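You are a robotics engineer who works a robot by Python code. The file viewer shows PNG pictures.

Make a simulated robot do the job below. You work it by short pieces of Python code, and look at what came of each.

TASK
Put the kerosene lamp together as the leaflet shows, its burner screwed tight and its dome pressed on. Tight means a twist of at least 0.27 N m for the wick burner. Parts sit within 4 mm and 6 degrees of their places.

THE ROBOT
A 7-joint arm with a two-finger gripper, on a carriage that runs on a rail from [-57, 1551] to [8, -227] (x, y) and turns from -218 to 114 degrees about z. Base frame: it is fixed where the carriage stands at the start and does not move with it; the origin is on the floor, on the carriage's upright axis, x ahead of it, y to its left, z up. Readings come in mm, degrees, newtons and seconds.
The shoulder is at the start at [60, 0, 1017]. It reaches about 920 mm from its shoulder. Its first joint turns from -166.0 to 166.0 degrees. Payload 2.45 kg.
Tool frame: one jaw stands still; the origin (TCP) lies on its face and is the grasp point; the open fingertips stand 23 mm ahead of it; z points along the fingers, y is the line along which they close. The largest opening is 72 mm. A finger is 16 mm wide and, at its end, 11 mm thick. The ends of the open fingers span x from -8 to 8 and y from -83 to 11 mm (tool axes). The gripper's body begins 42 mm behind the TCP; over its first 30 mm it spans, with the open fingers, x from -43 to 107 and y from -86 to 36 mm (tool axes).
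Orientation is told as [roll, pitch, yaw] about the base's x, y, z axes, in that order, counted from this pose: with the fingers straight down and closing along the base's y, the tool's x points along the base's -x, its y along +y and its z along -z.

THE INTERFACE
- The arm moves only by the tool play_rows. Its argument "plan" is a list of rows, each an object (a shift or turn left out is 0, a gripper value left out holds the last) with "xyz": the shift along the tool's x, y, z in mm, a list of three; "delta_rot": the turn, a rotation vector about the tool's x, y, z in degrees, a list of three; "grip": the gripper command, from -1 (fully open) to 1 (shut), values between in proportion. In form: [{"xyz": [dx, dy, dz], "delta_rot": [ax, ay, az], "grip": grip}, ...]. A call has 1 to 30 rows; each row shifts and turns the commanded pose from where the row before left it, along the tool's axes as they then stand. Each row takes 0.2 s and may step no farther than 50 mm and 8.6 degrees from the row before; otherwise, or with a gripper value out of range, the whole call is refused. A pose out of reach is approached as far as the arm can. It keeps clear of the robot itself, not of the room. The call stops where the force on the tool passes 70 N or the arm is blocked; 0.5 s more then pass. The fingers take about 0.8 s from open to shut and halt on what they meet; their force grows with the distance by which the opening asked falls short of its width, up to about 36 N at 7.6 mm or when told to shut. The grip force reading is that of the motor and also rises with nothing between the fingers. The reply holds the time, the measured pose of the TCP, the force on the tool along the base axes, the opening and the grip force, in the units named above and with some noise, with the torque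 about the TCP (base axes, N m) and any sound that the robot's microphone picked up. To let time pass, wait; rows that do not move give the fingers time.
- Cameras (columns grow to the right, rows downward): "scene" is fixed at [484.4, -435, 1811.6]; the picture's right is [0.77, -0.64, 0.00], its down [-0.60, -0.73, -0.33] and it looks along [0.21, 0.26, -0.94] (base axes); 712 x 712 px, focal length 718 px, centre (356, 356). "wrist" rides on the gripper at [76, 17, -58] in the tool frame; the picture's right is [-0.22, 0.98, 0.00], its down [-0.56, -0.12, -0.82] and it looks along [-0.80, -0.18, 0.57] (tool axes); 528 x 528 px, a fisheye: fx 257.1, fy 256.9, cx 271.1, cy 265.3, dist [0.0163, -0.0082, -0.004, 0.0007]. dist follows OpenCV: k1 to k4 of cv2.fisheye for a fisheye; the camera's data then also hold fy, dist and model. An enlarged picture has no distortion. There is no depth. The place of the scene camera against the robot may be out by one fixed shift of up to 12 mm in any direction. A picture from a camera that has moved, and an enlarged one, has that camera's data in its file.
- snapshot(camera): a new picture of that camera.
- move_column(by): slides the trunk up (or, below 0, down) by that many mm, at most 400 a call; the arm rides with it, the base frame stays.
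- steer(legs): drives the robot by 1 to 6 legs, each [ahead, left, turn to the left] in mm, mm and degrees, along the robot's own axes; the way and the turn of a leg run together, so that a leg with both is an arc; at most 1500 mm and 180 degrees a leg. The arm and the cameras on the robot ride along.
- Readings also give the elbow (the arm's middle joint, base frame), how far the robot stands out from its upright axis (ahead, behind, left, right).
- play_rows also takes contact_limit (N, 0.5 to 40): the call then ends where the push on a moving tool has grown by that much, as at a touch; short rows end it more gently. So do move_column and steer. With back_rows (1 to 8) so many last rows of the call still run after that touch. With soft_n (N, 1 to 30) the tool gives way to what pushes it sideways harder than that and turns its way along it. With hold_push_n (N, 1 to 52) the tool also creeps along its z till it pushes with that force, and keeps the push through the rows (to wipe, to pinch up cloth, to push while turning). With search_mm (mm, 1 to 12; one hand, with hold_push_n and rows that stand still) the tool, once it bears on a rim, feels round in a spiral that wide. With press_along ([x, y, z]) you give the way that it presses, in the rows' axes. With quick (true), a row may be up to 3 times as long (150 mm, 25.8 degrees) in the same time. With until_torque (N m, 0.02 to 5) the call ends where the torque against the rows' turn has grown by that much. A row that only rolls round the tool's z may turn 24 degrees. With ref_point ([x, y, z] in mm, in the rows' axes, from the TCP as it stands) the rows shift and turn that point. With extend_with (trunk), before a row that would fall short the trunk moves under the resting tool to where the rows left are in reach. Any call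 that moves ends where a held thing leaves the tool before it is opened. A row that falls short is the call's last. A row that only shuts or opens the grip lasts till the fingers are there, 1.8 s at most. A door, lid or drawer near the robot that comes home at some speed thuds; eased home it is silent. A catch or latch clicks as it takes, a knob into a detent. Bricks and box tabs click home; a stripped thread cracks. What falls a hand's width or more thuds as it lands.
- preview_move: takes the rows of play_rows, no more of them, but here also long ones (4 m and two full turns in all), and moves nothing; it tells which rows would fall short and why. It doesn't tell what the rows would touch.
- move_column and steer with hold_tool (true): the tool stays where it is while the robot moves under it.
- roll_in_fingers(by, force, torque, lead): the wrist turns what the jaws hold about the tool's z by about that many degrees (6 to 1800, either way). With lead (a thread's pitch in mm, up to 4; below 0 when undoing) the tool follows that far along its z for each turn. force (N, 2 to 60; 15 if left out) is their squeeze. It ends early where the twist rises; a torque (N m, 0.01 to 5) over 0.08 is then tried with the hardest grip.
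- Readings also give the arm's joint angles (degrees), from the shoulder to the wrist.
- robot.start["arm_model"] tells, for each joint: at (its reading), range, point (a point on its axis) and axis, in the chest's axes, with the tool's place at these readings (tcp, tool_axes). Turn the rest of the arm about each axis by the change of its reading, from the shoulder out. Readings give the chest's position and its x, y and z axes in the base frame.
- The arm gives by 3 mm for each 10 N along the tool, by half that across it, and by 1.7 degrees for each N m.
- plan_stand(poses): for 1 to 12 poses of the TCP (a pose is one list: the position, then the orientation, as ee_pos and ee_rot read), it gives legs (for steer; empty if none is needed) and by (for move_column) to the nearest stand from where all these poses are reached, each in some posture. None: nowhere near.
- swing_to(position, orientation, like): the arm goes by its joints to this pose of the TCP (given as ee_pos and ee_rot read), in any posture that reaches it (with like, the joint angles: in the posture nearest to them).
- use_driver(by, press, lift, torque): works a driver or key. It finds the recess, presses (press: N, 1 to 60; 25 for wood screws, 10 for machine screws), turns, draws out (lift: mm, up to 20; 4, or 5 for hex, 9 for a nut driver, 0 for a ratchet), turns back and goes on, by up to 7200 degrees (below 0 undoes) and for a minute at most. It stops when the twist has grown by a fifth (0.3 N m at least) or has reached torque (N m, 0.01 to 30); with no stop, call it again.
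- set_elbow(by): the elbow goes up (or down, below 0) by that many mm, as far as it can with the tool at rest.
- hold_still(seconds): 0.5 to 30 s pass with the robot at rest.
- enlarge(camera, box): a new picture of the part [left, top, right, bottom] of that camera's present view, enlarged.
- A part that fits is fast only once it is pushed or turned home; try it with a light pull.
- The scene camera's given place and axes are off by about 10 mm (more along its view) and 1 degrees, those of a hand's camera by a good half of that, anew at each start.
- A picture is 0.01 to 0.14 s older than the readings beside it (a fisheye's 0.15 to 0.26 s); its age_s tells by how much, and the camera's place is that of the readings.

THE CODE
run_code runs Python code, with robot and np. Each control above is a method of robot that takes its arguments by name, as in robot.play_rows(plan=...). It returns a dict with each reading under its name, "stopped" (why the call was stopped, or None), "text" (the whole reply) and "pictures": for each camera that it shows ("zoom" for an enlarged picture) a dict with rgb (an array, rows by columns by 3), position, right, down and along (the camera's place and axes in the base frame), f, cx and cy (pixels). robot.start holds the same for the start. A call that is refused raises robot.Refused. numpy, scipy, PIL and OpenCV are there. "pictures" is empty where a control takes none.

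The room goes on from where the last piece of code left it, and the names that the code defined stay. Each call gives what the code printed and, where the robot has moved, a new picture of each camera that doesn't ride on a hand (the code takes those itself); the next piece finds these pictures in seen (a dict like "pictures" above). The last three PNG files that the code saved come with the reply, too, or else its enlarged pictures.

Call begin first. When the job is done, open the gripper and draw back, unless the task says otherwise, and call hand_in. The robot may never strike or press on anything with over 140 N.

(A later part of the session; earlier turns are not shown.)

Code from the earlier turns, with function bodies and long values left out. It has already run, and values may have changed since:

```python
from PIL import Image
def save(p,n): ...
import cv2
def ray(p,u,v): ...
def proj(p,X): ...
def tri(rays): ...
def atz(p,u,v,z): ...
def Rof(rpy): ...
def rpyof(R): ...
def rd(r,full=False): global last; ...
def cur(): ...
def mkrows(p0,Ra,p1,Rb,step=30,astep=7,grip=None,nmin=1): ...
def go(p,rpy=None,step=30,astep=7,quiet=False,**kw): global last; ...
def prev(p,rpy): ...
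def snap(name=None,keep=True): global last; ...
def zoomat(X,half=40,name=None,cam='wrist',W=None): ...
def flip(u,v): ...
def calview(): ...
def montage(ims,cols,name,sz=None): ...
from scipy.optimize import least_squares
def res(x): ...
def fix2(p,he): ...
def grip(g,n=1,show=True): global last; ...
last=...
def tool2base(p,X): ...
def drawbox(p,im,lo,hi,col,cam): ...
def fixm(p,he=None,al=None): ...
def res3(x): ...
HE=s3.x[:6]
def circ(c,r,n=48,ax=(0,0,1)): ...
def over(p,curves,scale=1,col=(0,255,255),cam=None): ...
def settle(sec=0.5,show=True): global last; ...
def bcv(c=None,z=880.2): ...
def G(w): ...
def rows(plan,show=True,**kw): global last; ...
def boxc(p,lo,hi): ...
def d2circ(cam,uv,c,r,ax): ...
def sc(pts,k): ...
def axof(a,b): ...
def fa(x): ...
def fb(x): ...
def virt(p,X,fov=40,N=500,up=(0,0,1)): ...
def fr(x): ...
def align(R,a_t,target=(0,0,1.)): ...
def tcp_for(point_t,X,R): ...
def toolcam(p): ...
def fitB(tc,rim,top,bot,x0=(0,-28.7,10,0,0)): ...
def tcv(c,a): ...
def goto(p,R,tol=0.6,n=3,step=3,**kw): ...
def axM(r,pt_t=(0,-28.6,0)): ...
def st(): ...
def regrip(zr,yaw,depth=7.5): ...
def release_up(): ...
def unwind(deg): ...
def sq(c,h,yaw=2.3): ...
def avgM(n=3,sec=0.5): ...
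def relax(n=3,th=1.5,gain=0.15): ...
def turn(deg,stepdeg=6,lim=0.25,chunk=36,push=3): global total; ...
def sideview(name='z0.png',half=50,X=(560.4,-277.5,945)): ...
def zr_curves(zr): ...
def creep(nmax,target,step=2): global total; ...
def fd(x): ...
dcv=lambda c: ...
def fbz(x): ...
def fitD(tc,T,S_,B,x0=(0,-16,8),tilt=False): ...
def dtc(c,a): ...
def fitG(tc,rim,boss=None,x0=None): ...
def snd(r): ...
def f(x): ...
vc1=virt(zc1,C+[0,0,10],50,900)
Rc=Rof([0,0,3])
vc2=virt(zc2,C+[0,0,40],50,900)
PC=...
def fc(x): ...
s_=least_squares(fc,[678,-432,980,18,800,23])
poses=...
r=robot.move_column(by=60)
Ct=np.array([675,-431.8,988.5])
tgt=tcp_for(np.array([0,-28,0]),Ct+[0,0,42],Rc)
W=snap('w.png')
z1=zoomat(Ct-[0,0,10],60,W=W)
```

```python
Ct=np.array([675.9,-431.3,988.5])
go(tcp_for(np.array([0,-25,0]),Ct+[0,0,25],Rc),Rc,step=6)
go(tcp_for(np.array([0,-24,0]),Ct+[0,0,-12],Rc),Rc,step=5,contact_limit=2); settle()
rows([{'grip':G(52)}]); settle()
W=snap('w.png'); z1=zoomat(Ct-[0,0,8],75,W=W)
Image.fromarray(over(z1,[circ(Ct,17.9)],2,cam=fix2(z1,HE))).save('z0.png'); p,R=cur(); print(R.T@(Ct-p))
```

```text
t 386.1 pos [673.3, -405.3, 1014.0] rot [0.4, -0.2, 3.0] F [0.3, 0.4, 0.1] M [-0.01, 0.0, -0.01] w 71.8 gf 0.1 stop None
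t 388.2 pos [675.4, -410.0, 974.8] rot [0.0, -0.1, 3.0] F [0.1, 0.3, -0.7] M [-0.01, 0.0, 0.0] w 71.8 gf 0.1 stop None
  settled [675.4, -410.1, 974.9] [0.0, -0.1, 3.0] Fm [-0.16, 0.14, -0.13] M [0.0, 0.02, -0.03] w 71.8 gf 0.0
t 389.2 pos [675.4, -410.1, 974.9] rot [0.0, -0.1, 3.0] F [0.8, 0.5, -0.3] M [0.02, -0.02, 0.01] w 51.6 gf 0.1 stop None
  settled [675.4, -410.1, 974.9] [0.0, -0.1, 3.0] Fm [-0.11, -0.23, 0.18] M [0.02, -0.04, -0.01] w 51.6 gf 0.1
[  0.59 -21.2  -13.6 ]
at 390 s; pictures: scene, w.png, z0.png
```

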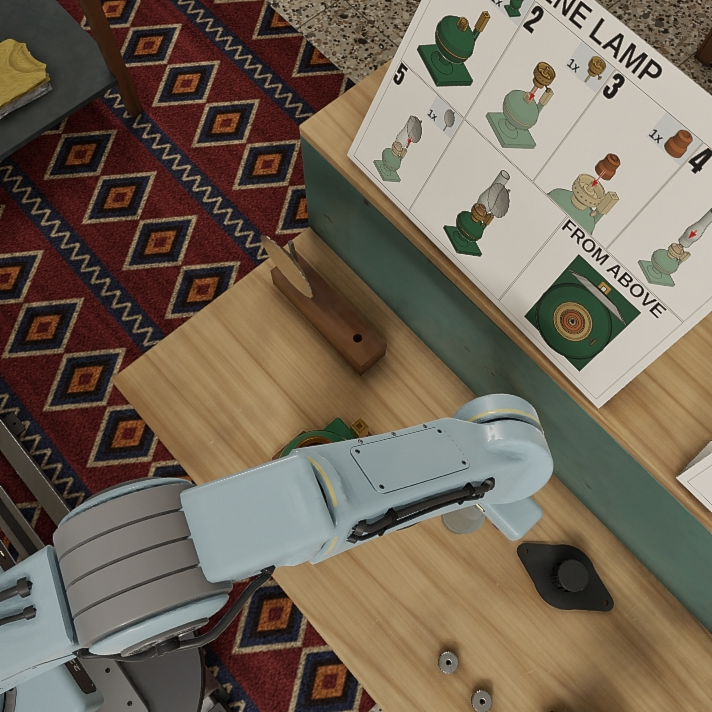

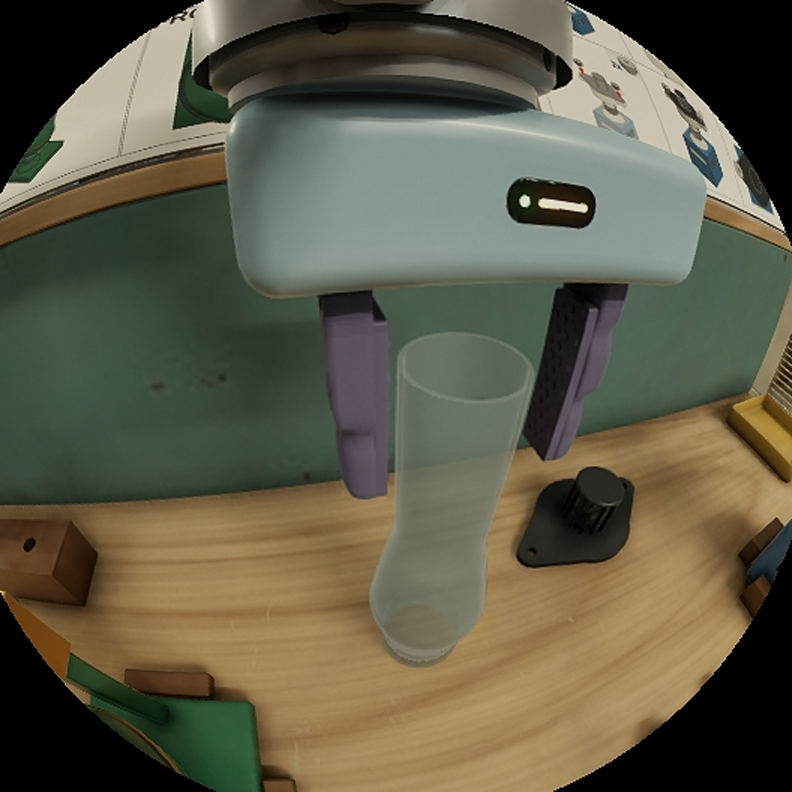

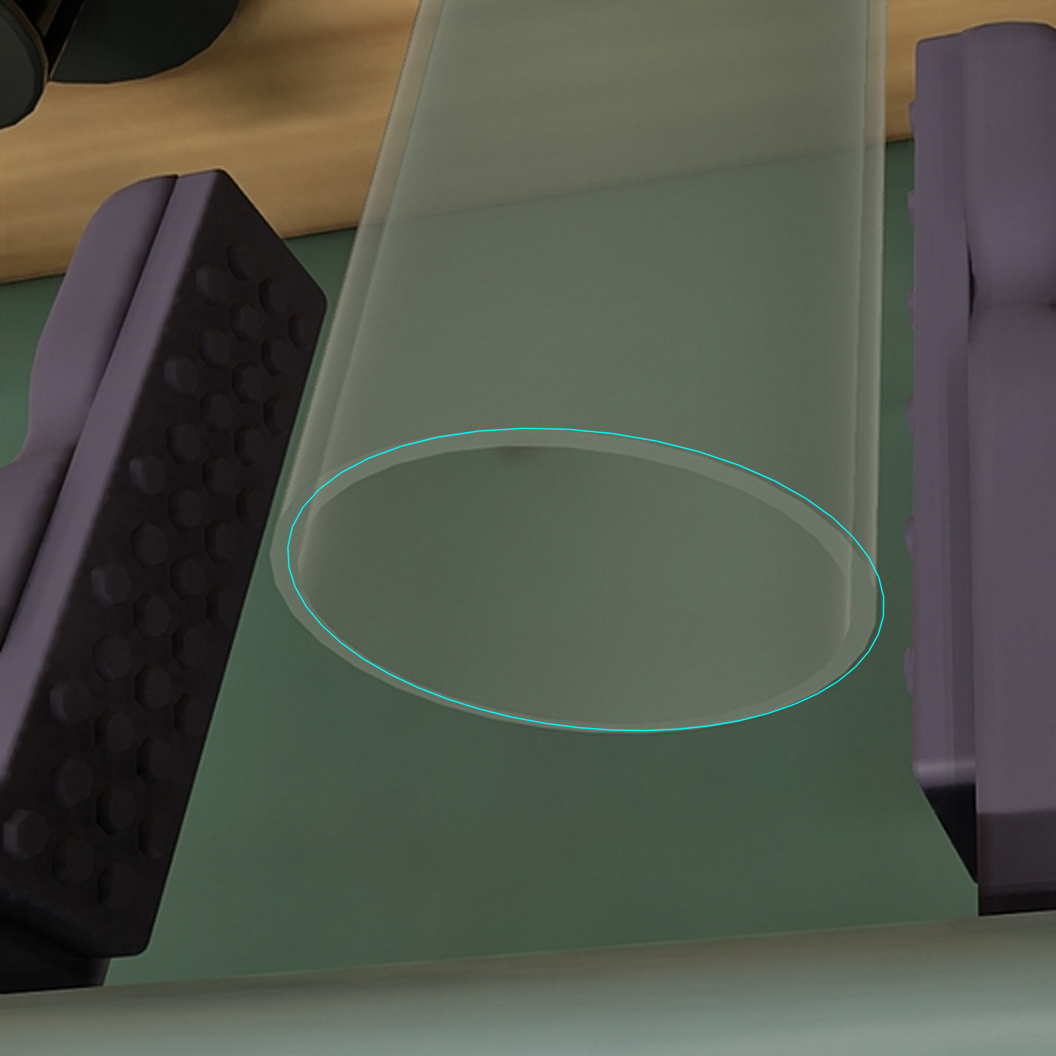

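```python
rows([{'xyz':[0.3,-1.6,0]},{'xyz':[0.3,-1.6,0]}]); settle()
rows([{'grip':G(41)}],show=False); rows([{'grip':G(30.5)}]); settle(1.5)
rows([{'xyz':[0,0,-1.5]}]*2); settle(1.5)
W=snap('w.png'); z1=zoomat(tool2base(W,[0,-18,-5]),75,W=W)
Image.fromarray(over(z1,[circ([0,-17.8,-13.8],17.9)],2,cam=toolcam(z1))).save('z0.png')
```

```text
t 391.1 pos [674.5, -411.5, 975.3] rot [-0.1, -0.1, 3.0] F [0.7, -0.8, 0.3] M [0.02, -0.03, -0.01] w 51.6 gf 0.1 stop None
  settled [674.5, -411.6, 975.1] [0.0, -0.1, 3.0] Fm [-0.17, 0.08, 0.49] M [0.03, 0.02, -0.01] w 51.6 gf 0.0
t 392.9 pos [674.4, -411.7, 975.1] rot [-0.1, -0.1, 3.0] F [0.3, 0.4, -0.3] M [0.03, -0.03, -0.05] w 35.0 gf 18.1 stop None
  settled [674.4, -411.8, 975.1] [-0.1, -0.1, 3.0] Fm [0.11, -0.14, 0.0] M [0.0, 0.01, -0.03] w 35.0 gf 17.4
t 395.1 pos [676.4, -411.7, 977.5] rot [0.0, -0.1, 3.0] F [-0.1, -0.4, -0.6] M [0.05, -0.02, 0.01] w 35.0 gf 18.0 stop None
  settled [676.5, -411.7, 977.5] [0.0, -0.1, 3.0] Fm [-0.07, 0.0, -1.08] M [0.0, -0.01, 0.03] w 35.0 gf 17.5
at 397 s; pictures: scene, w.png, z0.png
```

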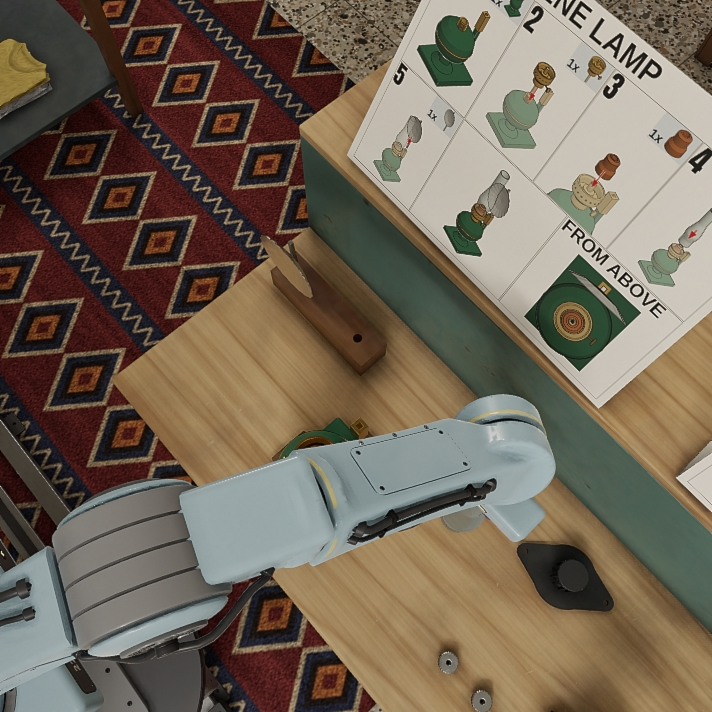

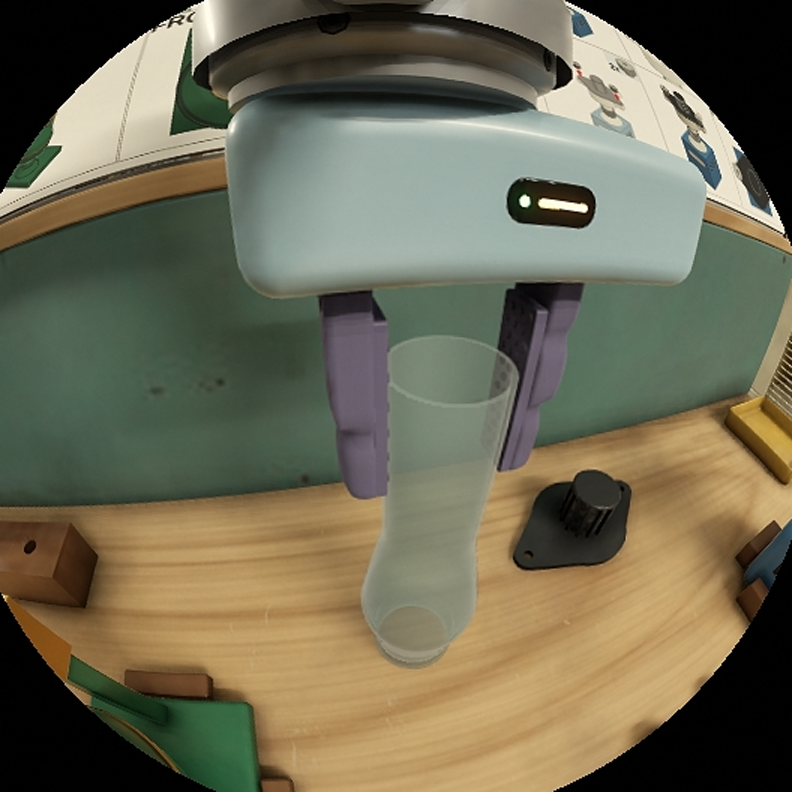

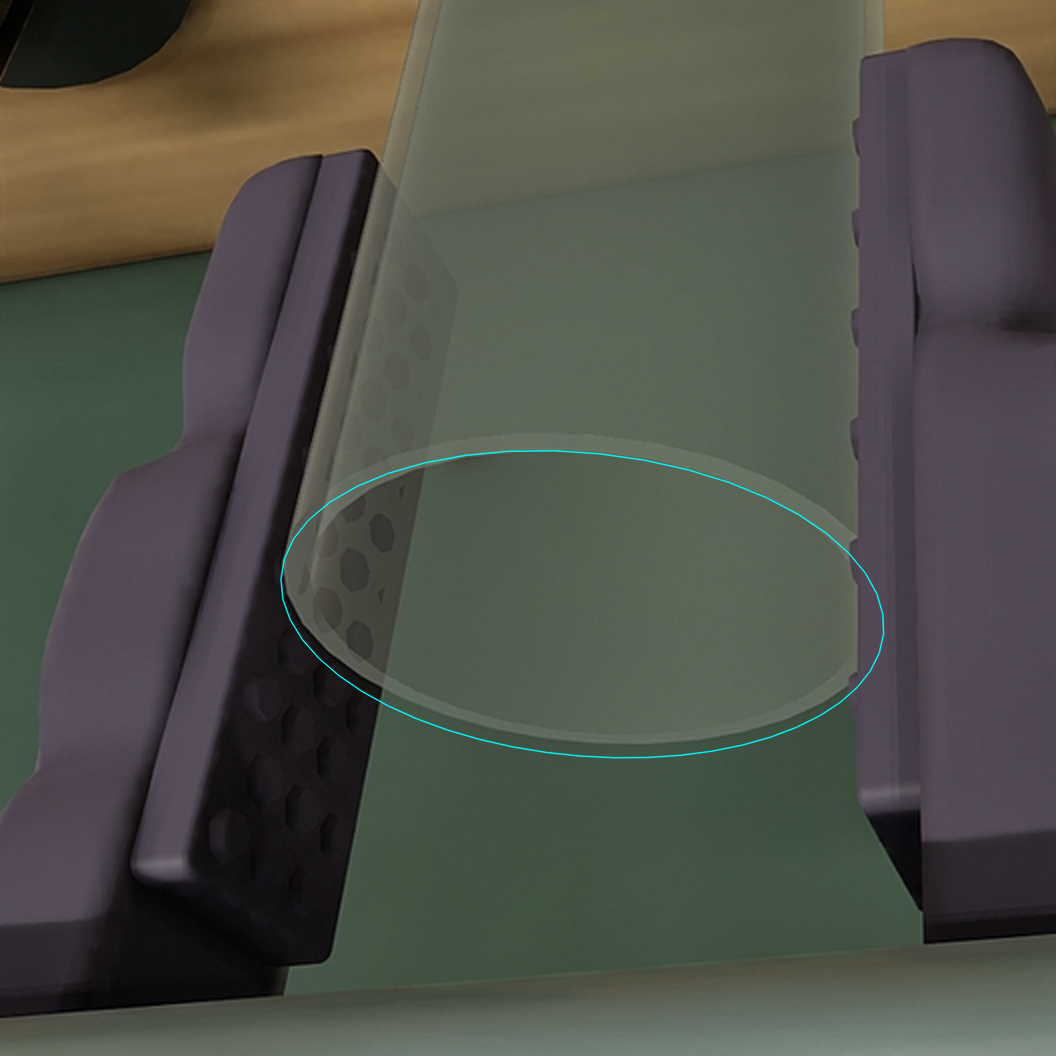

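```python
p,R=cur()
go(p+[0,0,25],R,step=6); settle()
cb_t=np.array([0.6,-17.7,174.5])
prev([590,-400,1185],Rc)
if last['gripper_force']>12:
    go([590,-400,1185],Rc,step=18); settle()
    go(tcp_for(cb_t,[560,-276.5,1006],Rc),Rc,step=15); settle()
W=snap('w.png'); z1=zoomat([560,-276.5,985],48,W=W)
Image.fromarray(cv2.resize(z1['rgb'],None,fx=2,fy=2,interpolation=cv2.INTER_CUBIC)).save('z0.png')
```

```text
t 398.1 pos [674.9, -410.9, 1003.1] rot [-0.1, -0.1, 3.0] F [0.2, -1.0, -0.2] M [0.06, 0.0, 0.01] w 35.0 gf 17.7 stop None
  settled [674.9, -410.8, 1003.0] [0.0, -0.1, 3.0] Fm [0.29, 0.08, -1.0] M [0.04, 0.03, 0.0] w 35.0 gf 17.6
every row is in reach
t 401.3 pos [590.1, -398.1, 1185.0] rot [-0.1, -0.1, 3.0] F [-0.1, 0.6, -1.1] M [0.05, -0.01, -0.01] w 35.0 gf 17.7 stop None
  settled [590.4, -398.2, 1185.2] [0.0, -0.1, 3.0] Fm [0.14, 0.1, -0.92] M [0.01, 0.02, 0.02] w 35.0 gf 17.6
t 404.2 pos [562.1, -258.6, 1180.3] rot [-0.4, 0.1, 3.0] F [0.0, 0.5, -0.9] M [0.05, -0.02, -0.03] w 35.0 gf 17.9 stop None
  settled [562.2, -258.7, 1180.3] [-0.4, 0.1, 3.0] Fm [-0.26, 0.16, -0.95] M [0.05, -0.05, 0.02] w 35.0 gf 17.4
at 405 s; pictures: scene, w.png, z0.png
```

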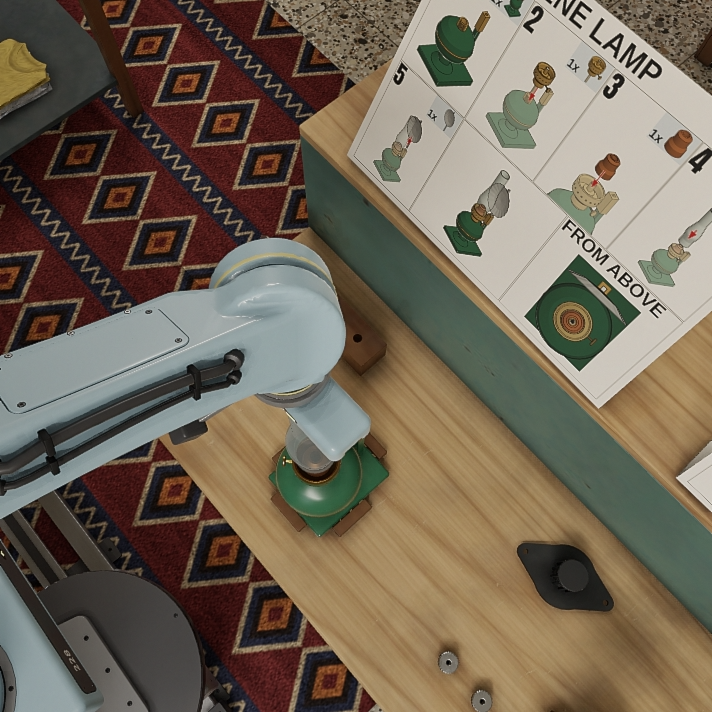

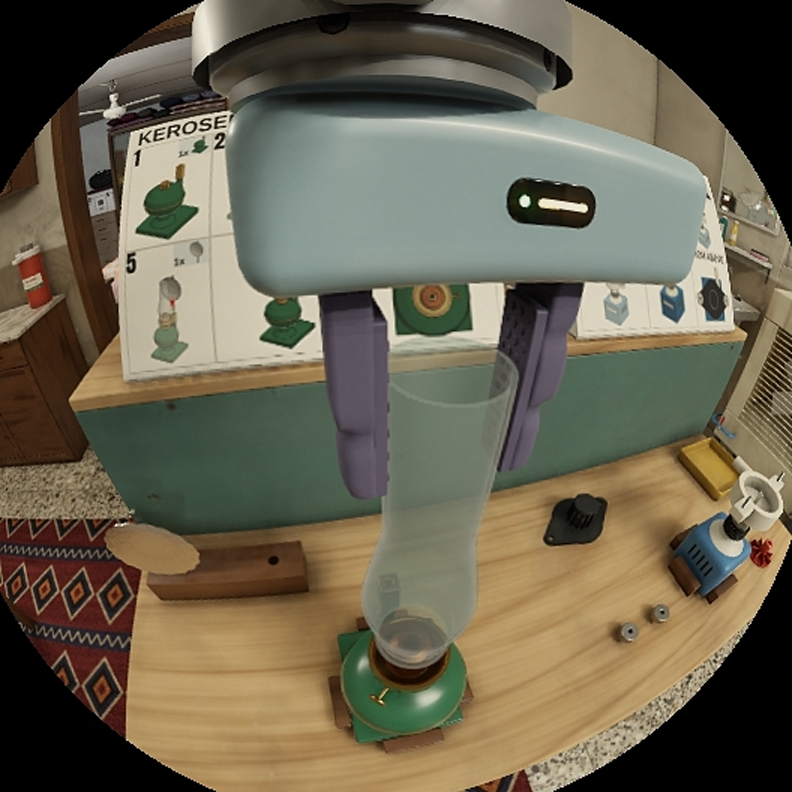

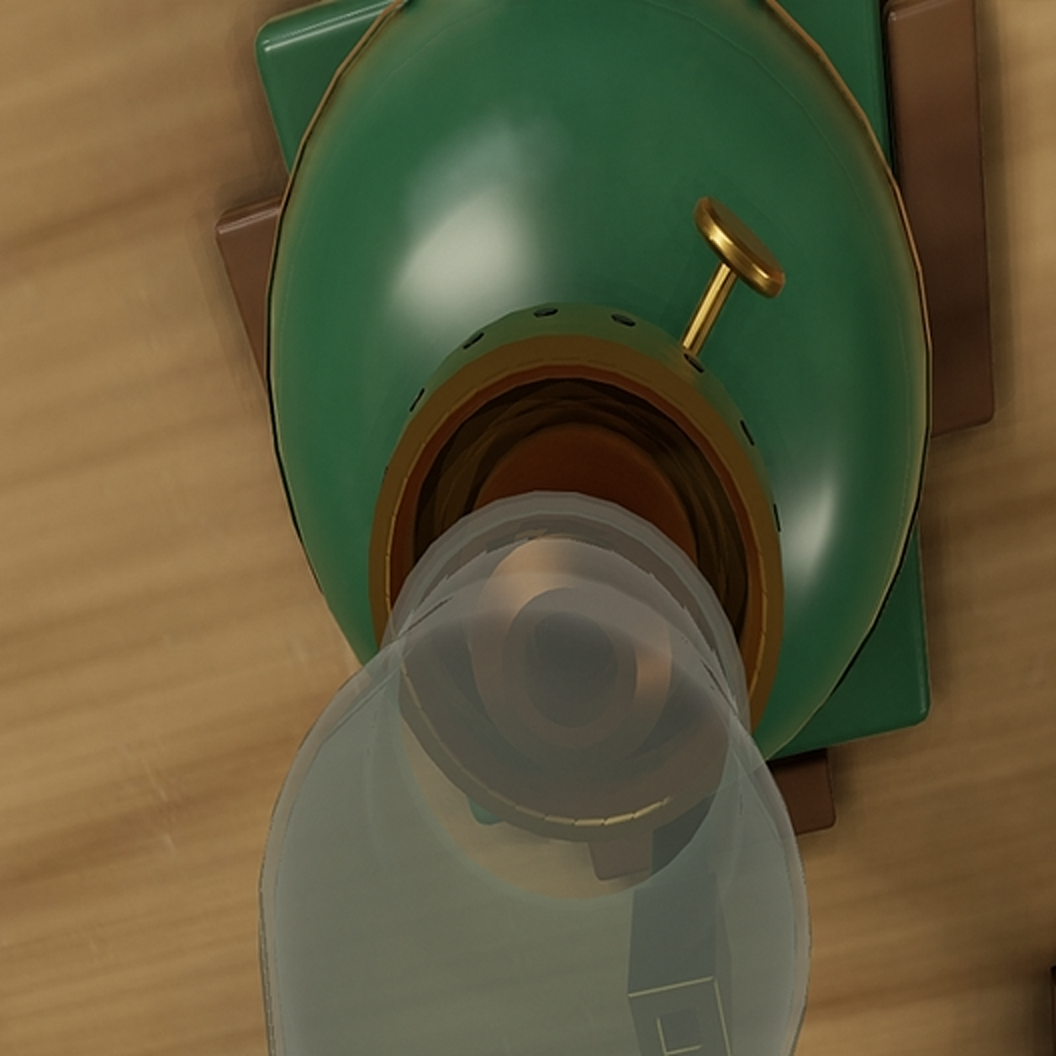

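```python
tc=toolcam(z1)
def fitplane(tc,sets,c0,ax):
    # circles (pts, radius or None, dz) with centre sliding in the plane through c0
    a=np.cross(ax,[0,1,0]);a/=np.linalg.norm(a);b=np.cross(ax,a)
    def f(x): return np.concatenate([d2circ(tc,P,c0+x[0]*a+x[1]*b+dz*ax,r*x[2],ax) for P,r,dz in sets]+[[(x[2]-1)*100]])
    s=least_squares(f,[0,0,1]); c=c0+s.x[0]*a+s.x[1]*b; print('centre',c,'scale',round(s.x[2],3),'res',np.abs(s.fun).max().round(1)); return c
foot=fitplane(tc,[(sc([(550,491),(480,505),(620,505),(430,546),(690,562),(397,605),(735,650)],2),23.5,0),(sc([(590,900),(510,882),(670,868),(440,815),(405,740),(722,770)],2),21.5,0)],cb_t,np.array([0,0,-1.]))
p,R=cur(); gax=R.T@[0,0,1.]
g=fitplane(tc,[(sc([(560,334),(480,355),(650,353),(420,415),(730,430),(378,510),(775,535),(369,590),(784,630),(600,840),(500,813)],2),28.75,0)],R.T@(np.array([560,-276.5,966.3])-p),gax)
d=g-foot; print(d-(d@gax)*gax,d@gax,'gallery base',p+R@g,'axis tilt',np.degrees(np.arctan2((foot-[0.6,-17.7,-13])[:2],187.5)))
```

```text
centre [  2.95 -17.52 174.5 ] scale 0.969 res 3.1
centre [  2.43 -17.81 214.13] scale 1.002 res 1.3
[-0.45 -0.57  0.  ] -39.631962473040424 gallery base [ 560.41 -278.12  966.3 ] axis tilt [0.72 0.06]
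at 405 s; pictures: none, as the robot has not moved
```

```python
p,R=cur()
go(p+R@np.array([-0.45,-0.57,0])+[0,0,-34.5],R,step=4,contact_limit=2); settle()
W=snap(); z1=zoomat([560.4,-278,975],44,W=W)
p,R=cur()
Image.fromarray(over(z1,[circ(foot,23),circ(foot,21)],2,cam=toolcam(z1))).save('z0.png')
```

```text
t 406.8 pos [561.1, -259.9, 1147.7] rot [-0.4, 0.1, 3.0] F [0.5, -1.3, -1.5] M [0.04, -0.01, 0.03] w 35.0 gf 17.3 stop None
  settled [561.2, -260.0, 1148.0] [-0.4, 0.1, 3.0] Fm [0.13, -0.13, -0.9] M [0.01, -0.01, -0.01] w 35.0 gf 17.6
at 407 s; pictures: scene, z0.png
```

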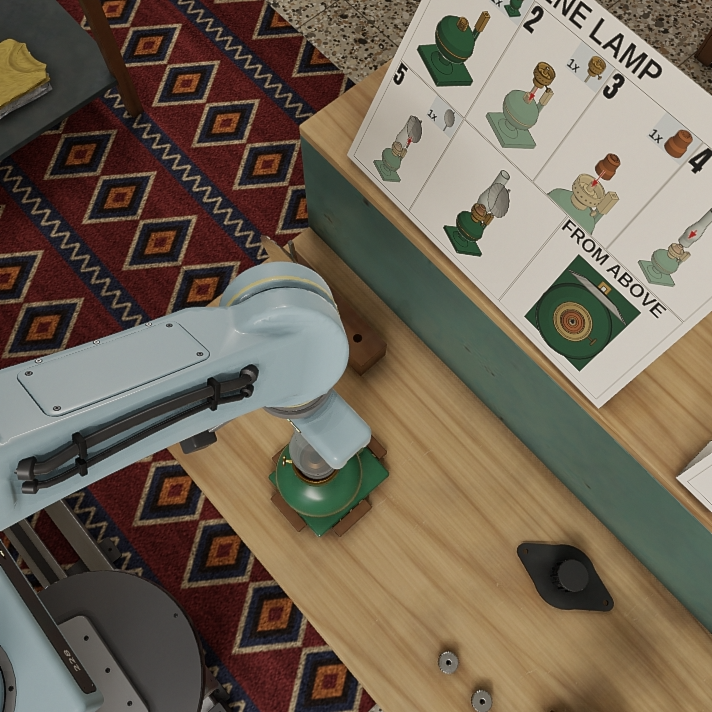

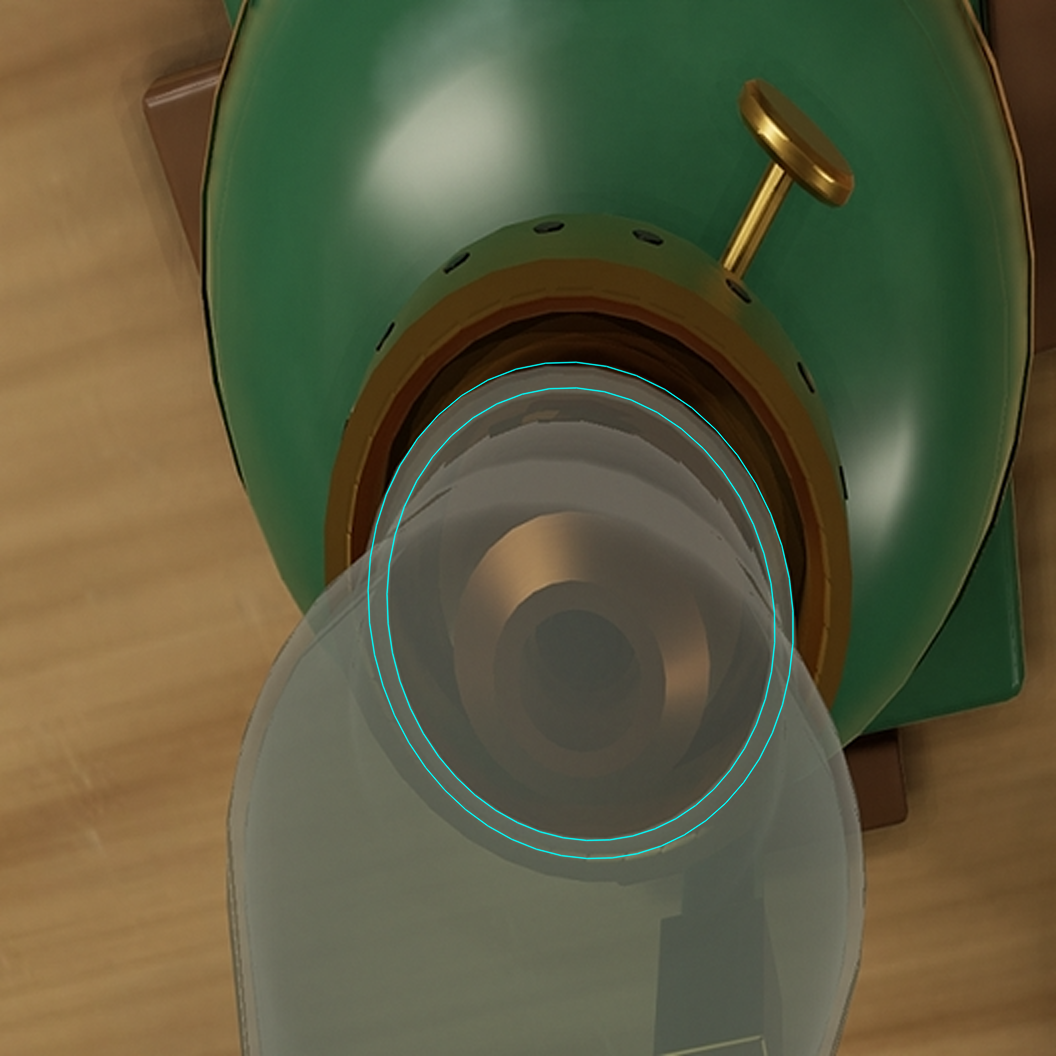

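```python
tc=toolcam(z1); gax=R.T@[0,0,1.]
g=fitplane(tc,[(sc([(570,258),(470,281),(690,285),(390,355),(790,385),(340,455),(840,500),(324,560),(851,610),(610,883),(500,855),(400,765)],2),28.75,0)],R.T@(np.array([560,-276.5,966.3])-p),gax)
d=g-foot; off=d-(d@gax)*gax; print(off,d@gax)
rows([{'xyz':list(off/2)}]*2,show=False)
dn=-gax
r=rows([{'xyz':list(dn*1.2)}]*22,contact_limit=3); settle(); print(snd(r))
p,R=cur(); print('foot',p+R@foot)
W=snap(); z1=zoomat([560.4,-278,975],44,W=W); Image.fromarray(cv2.resize(z1['rgb'],None,fx=2,fy=2,interpolation=cv2.INTER_CUBIC)).save('z0.png')
```

```text
centre [  2.98 -16.78 181.83] scale 1.008 res 1.9
[ 0.04  0.69 -0.  ] -7.331962473040517
t 412.0 pos [560.6, -260.3, 1128.2] rot [-0.4, 0.1, 3.0] F [0.5, -0.2, 0.5] M [-0.04, -0.01, 0.03] w 35.0 gf 17.2 stop stopped in row 18: the force on the tool changed by as much as was asked; the commanded pose now lies on the row's line, as far along as the tool got
  settled [561.2, -258.4, 1128.0] [-0.5, 0.2, 3.0] Fm [-0.05, 0.0, 0.21] M [0.01, 0.01, -0.04] w 35.0 gf 16.6
[]
foot [ 558.64 -277.6   953.67]
at 412 s; pictures: scene, z0.png
```

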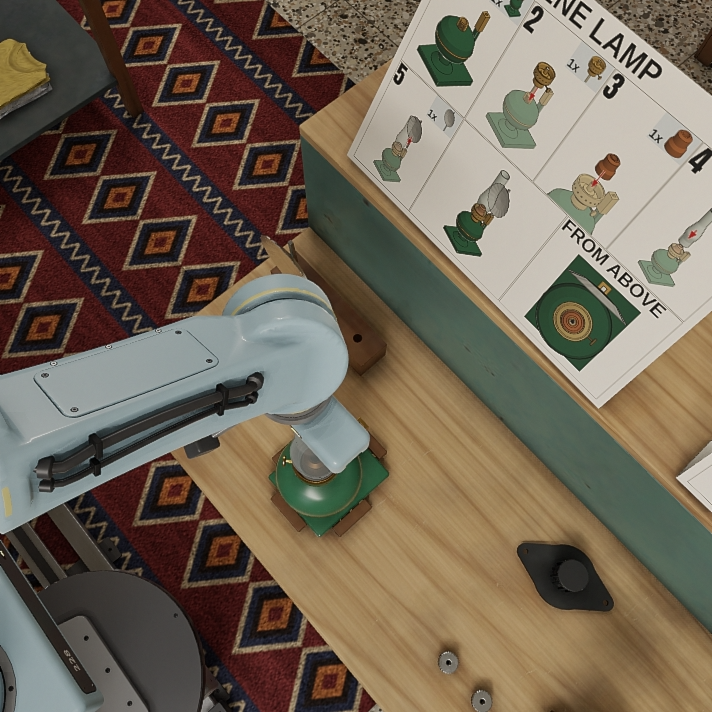

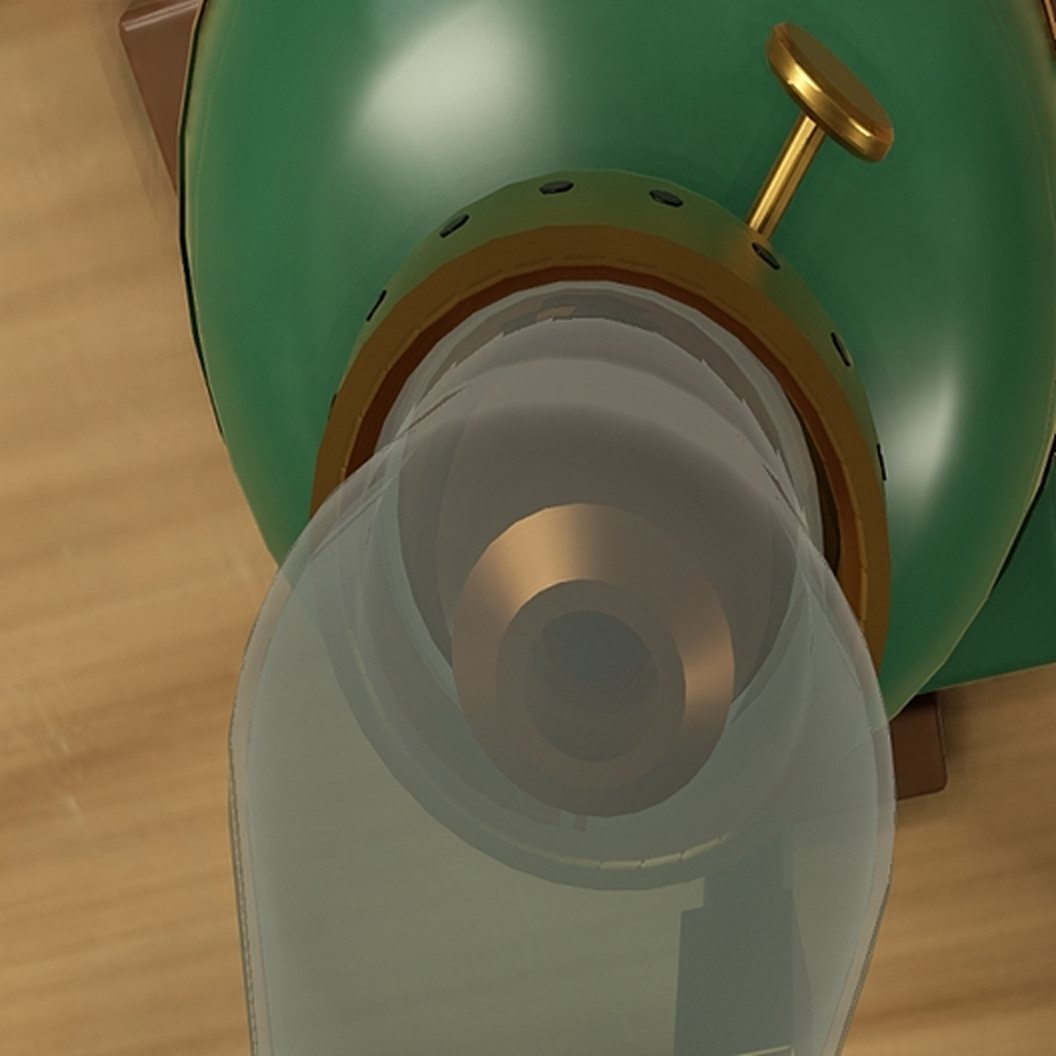

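```python
r=rows([{}]*10,hold_push_n=4); print(snd(r))
r=rows([{}]*8,hold_push_n=1); settle()
rows([{'grip':G(40)}]); rows([{'xyz':[0,1.2,0]},{'xyz':[0,1.2,0]}]); rows([{'grip':G(56)}]); rows([{'xyz':[0,2.5,0]},{'xyz':[0,2.5,0]}])
rows([{'xyz':[0,0,-6]}]*10,contact_limit=2); settle()
W=snap('w.png')
```

```text
t 414.6 pos [560.9, -258.5, 1127.9] rot [-0.4, 0.1, 3.0] F [0.7, -0.9, 3.3] M [-0.01, -0.04, -0.02] w 35.0 gf 17.3 stop None
[]
t 416.4 pos [561.0, -258.5, 1128.0] rot [-0.4, 0.1, 3.0] F [0.5, 0.0, 1.0] M [0.04, -0.03, -0.01] w 35.0 gf 17.5 stop None
  settled [561.0, -258.5, 1128.0] [-0.4, 0.1, 3.0] Fm [-0.07, -0.35, -0.34] M [0.01, 0.0, 0.02] w 35.0 gf 17.6
t 418.2 pos [560.5, -260.4, 1127.2] rot [-0.4, 0.1, 3.0] F [0.0, 0.7, 0.3] M [0.0, -0.01, 0.0] w 39.6 gf 0.1 stop None
t 418.9 pos [559.8, -257.1, 1127.5] rot [-0.4, 0.1, 3.0] F [0.5, -0.4, -0.4] M [0.01, 0.01, -0.02] w 39.6 gf 0.0 stop None
t 419.5 pos [559.8, -257.1, 1127.5] rot [-0.4, 0.1, 3.0] F [-0.5, -0.2, 0.1] M [-0.03, 0.02, -0.01] w 55.6 gf 0.1 stop None
t 420.2 pos [560.5, -252.9, 1127.9] rot [-0.4, 0.1, 3.0] F [-0.8, 0.6, 0.0] M [0.03, 0.0, 0.01] w 55.6 gf 0.0 stop None
t 423.0 pos [561.1, -253.4, 1187.5] rot [-0.4, 0.1, 3.0] F [-0.1, -0.6, 0.8] M [-0.02, 0.0, -0.02] w 55.6 gf 0.0 stop None
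  settled [561.2, -253.4, 1187.3] [-0.4, 0.1, 3.0] Fm [0.33, 0.05, 0.14] M [0.0, 0.03, 0.0] w 55.6 gf 0.0
at 424 s; pictures: scene, w.png
```

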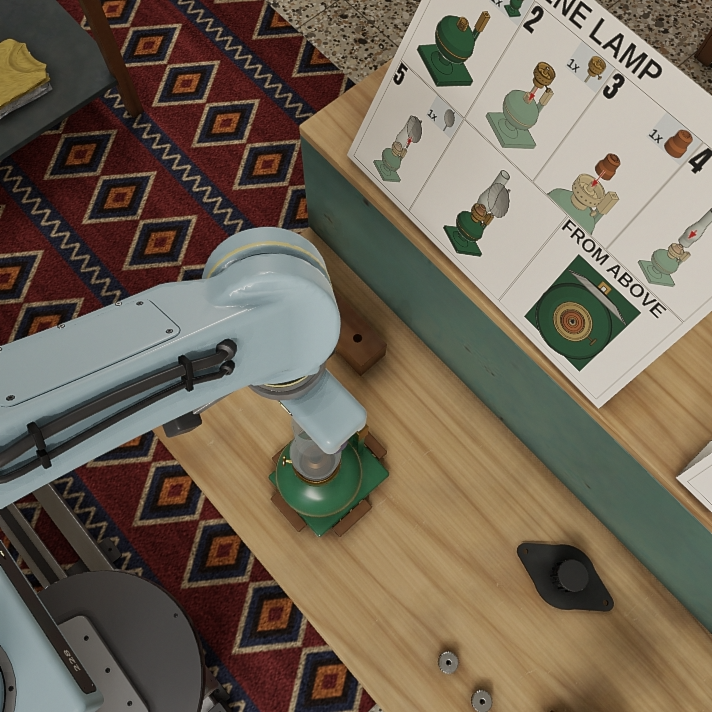

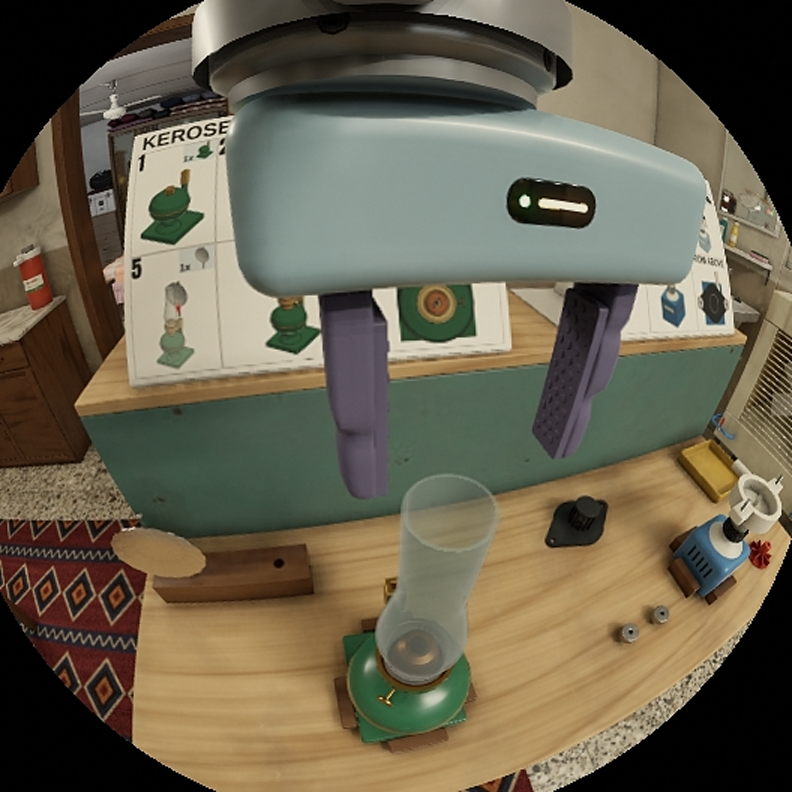

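```python
go([570,-90,1195],[0,0,3],step=25)
go([660,20,1100],[0,0,-40],step=25)
go([716,70,1010],[0,0,-87],step=20); settle(); print(last['joint angles'])
Rf=np.array([712,-30,895.])
W=snap('w.png'); zr1=zoomat(Rf,90,W=W); vr1=virt(zr1,Rf,38,1000); save(vr1,'z0.png'); print(vr1['position'])
```

```text
t 425.4 pos [569.4, -91.1, 1196.7] rot [0.2, 0.1, 2.9] F [0.0, 0.2, 0.3] M [0.02, 0.04, 0.01] w 55.6 gf 0.0 stop None
t 427.3 pos [662.2, 23.2, 1098.4] rot [-0.2, -0.1, -39.9] F [-1.1, -0.8, 0.1] M [0.03, -0.02, 0.03] w 55.6 gf 0.1 stop None
t 429.1 pos [713.4, 69.3, 1012.9] rot [0.1, 0.4, -87.1] F [-1.2, 0.3, -0.4] M [0.01, -0.01, 0.0] w 55.6 gf 0.1 stop None
  settled [713.6, 69.3, 1012.6] [0.1, 0.3, -87.0] Fm [-0.1, -0.13, 0.29] M [-0.01, 0.01, -0.01] w 55.6 gf 0.0
[-27.5, 63.7, -13.9, 39.2, -14.8, 93.1, 77.8]
[ 727.38  149.63 1077.07]
at 430 s; pictures: scene, w.png, z0.png
```

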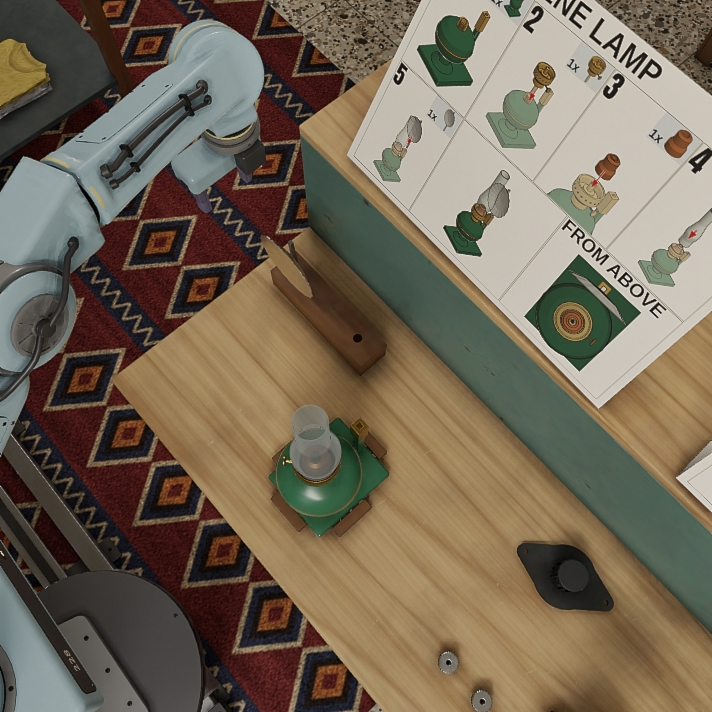

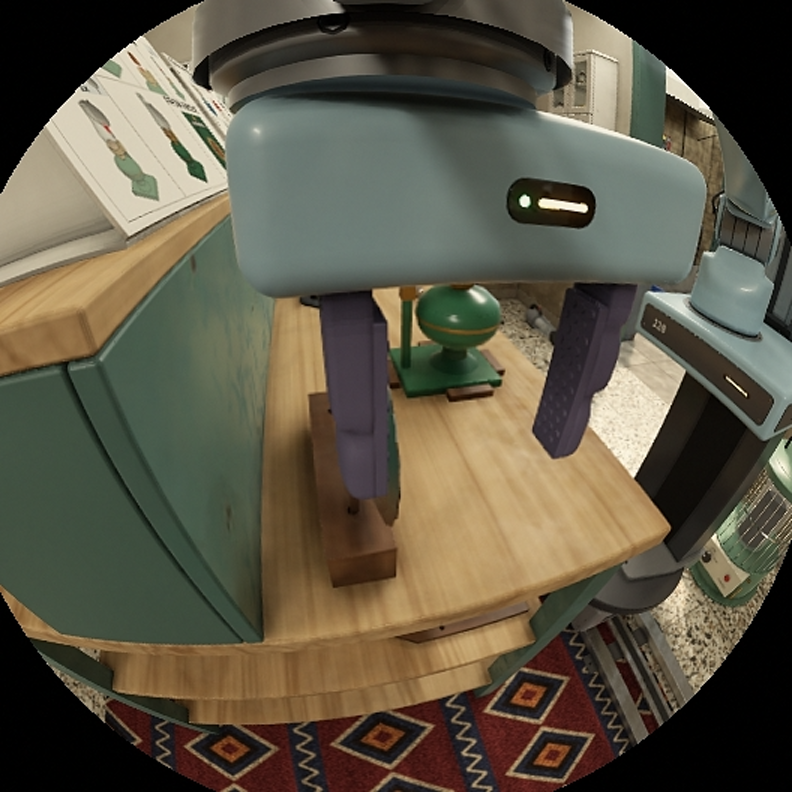

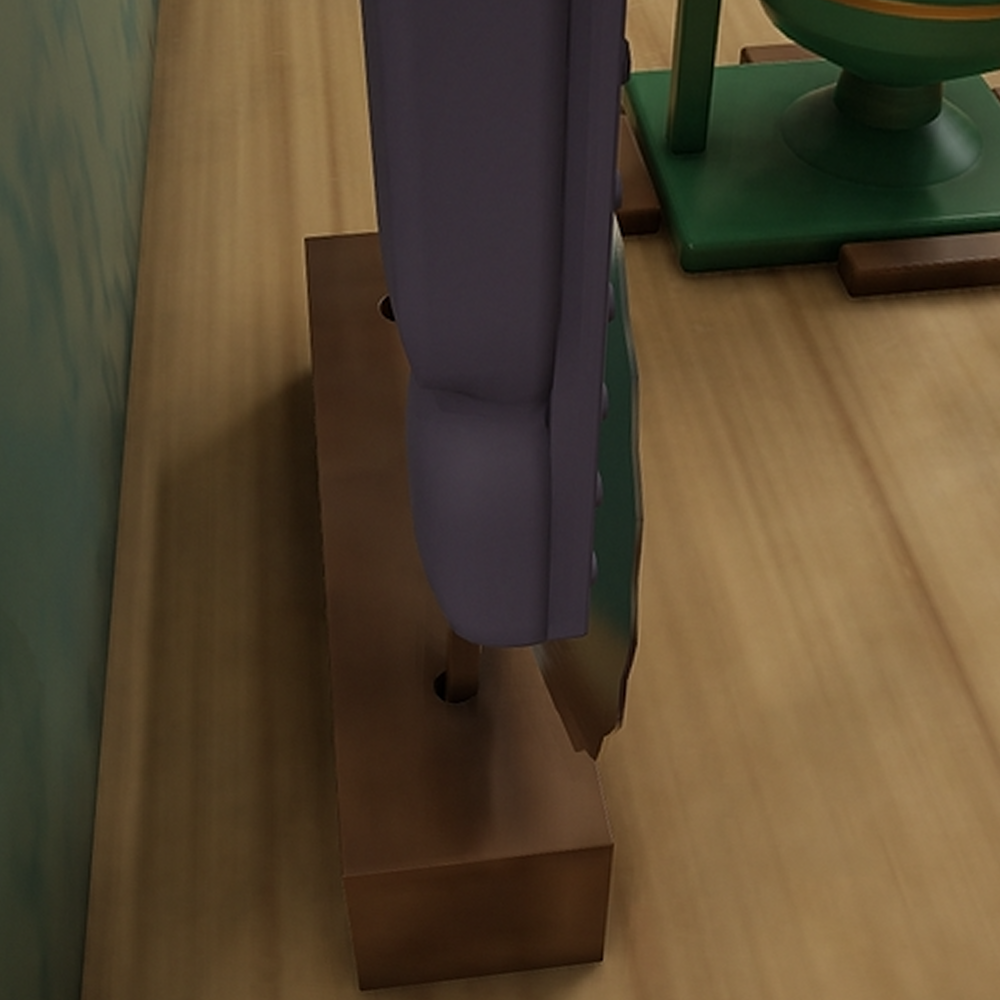

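```python
go([700,50,990],[0,0,-105],step=15); settle()
W=snap('w.png'); zr1=zoomat(Rf,100,W=W); vr1=virt(zr1,Rf,42,1000); save(vr1,'z0.png'); print(vr1['position'])
go([690,-30,1030],[0,0,-120],step=15); settle()
W=snap(); zr2=zoomat(Rf+[0,0,10],80,W=W); vr2=virt(zr2,Rf+[0,0,10],36,1000); save(vr2,'z1.png'); print(vr2['position'])
```

```text
t 430.5 pos [702.2, 49.4, 989.2] rot [-0.2, 0.0, -105.0] F [-0.8, -0.3, 0.1] M [0.0, -0.02, -0.01] w 55.6 gf 0.0 stop None
  settled [702.3, 49.3, 989.3] [-0.2, -0.1, -104.9] Fm [0.11, 0.26, 0.15] M [0.03, 0.0, -0.01] w 55.6 gf 0.1
[ 739.33  122.96 1053.36]
t 432.7 pos [689.5, -27.6, 1029.1] rot [-0.1, 0.2, -120.1] F [-0.8, -0.1, -0.4] M [0.02, -0.04, -0.03] w 55.6 gf 0.1 stop None
  settled [689.2, -27.5, 1029.6] [-0.1, 0.1, -120.1] Fm [0.05, 0.36, -0.02] M [0.02, -0.01, 0.01] w 55.6 gf 0.1
[ 743.2    31.82 1093.68]
at 433 s; pictures: scene, w.png, z0.png, z1.png
```

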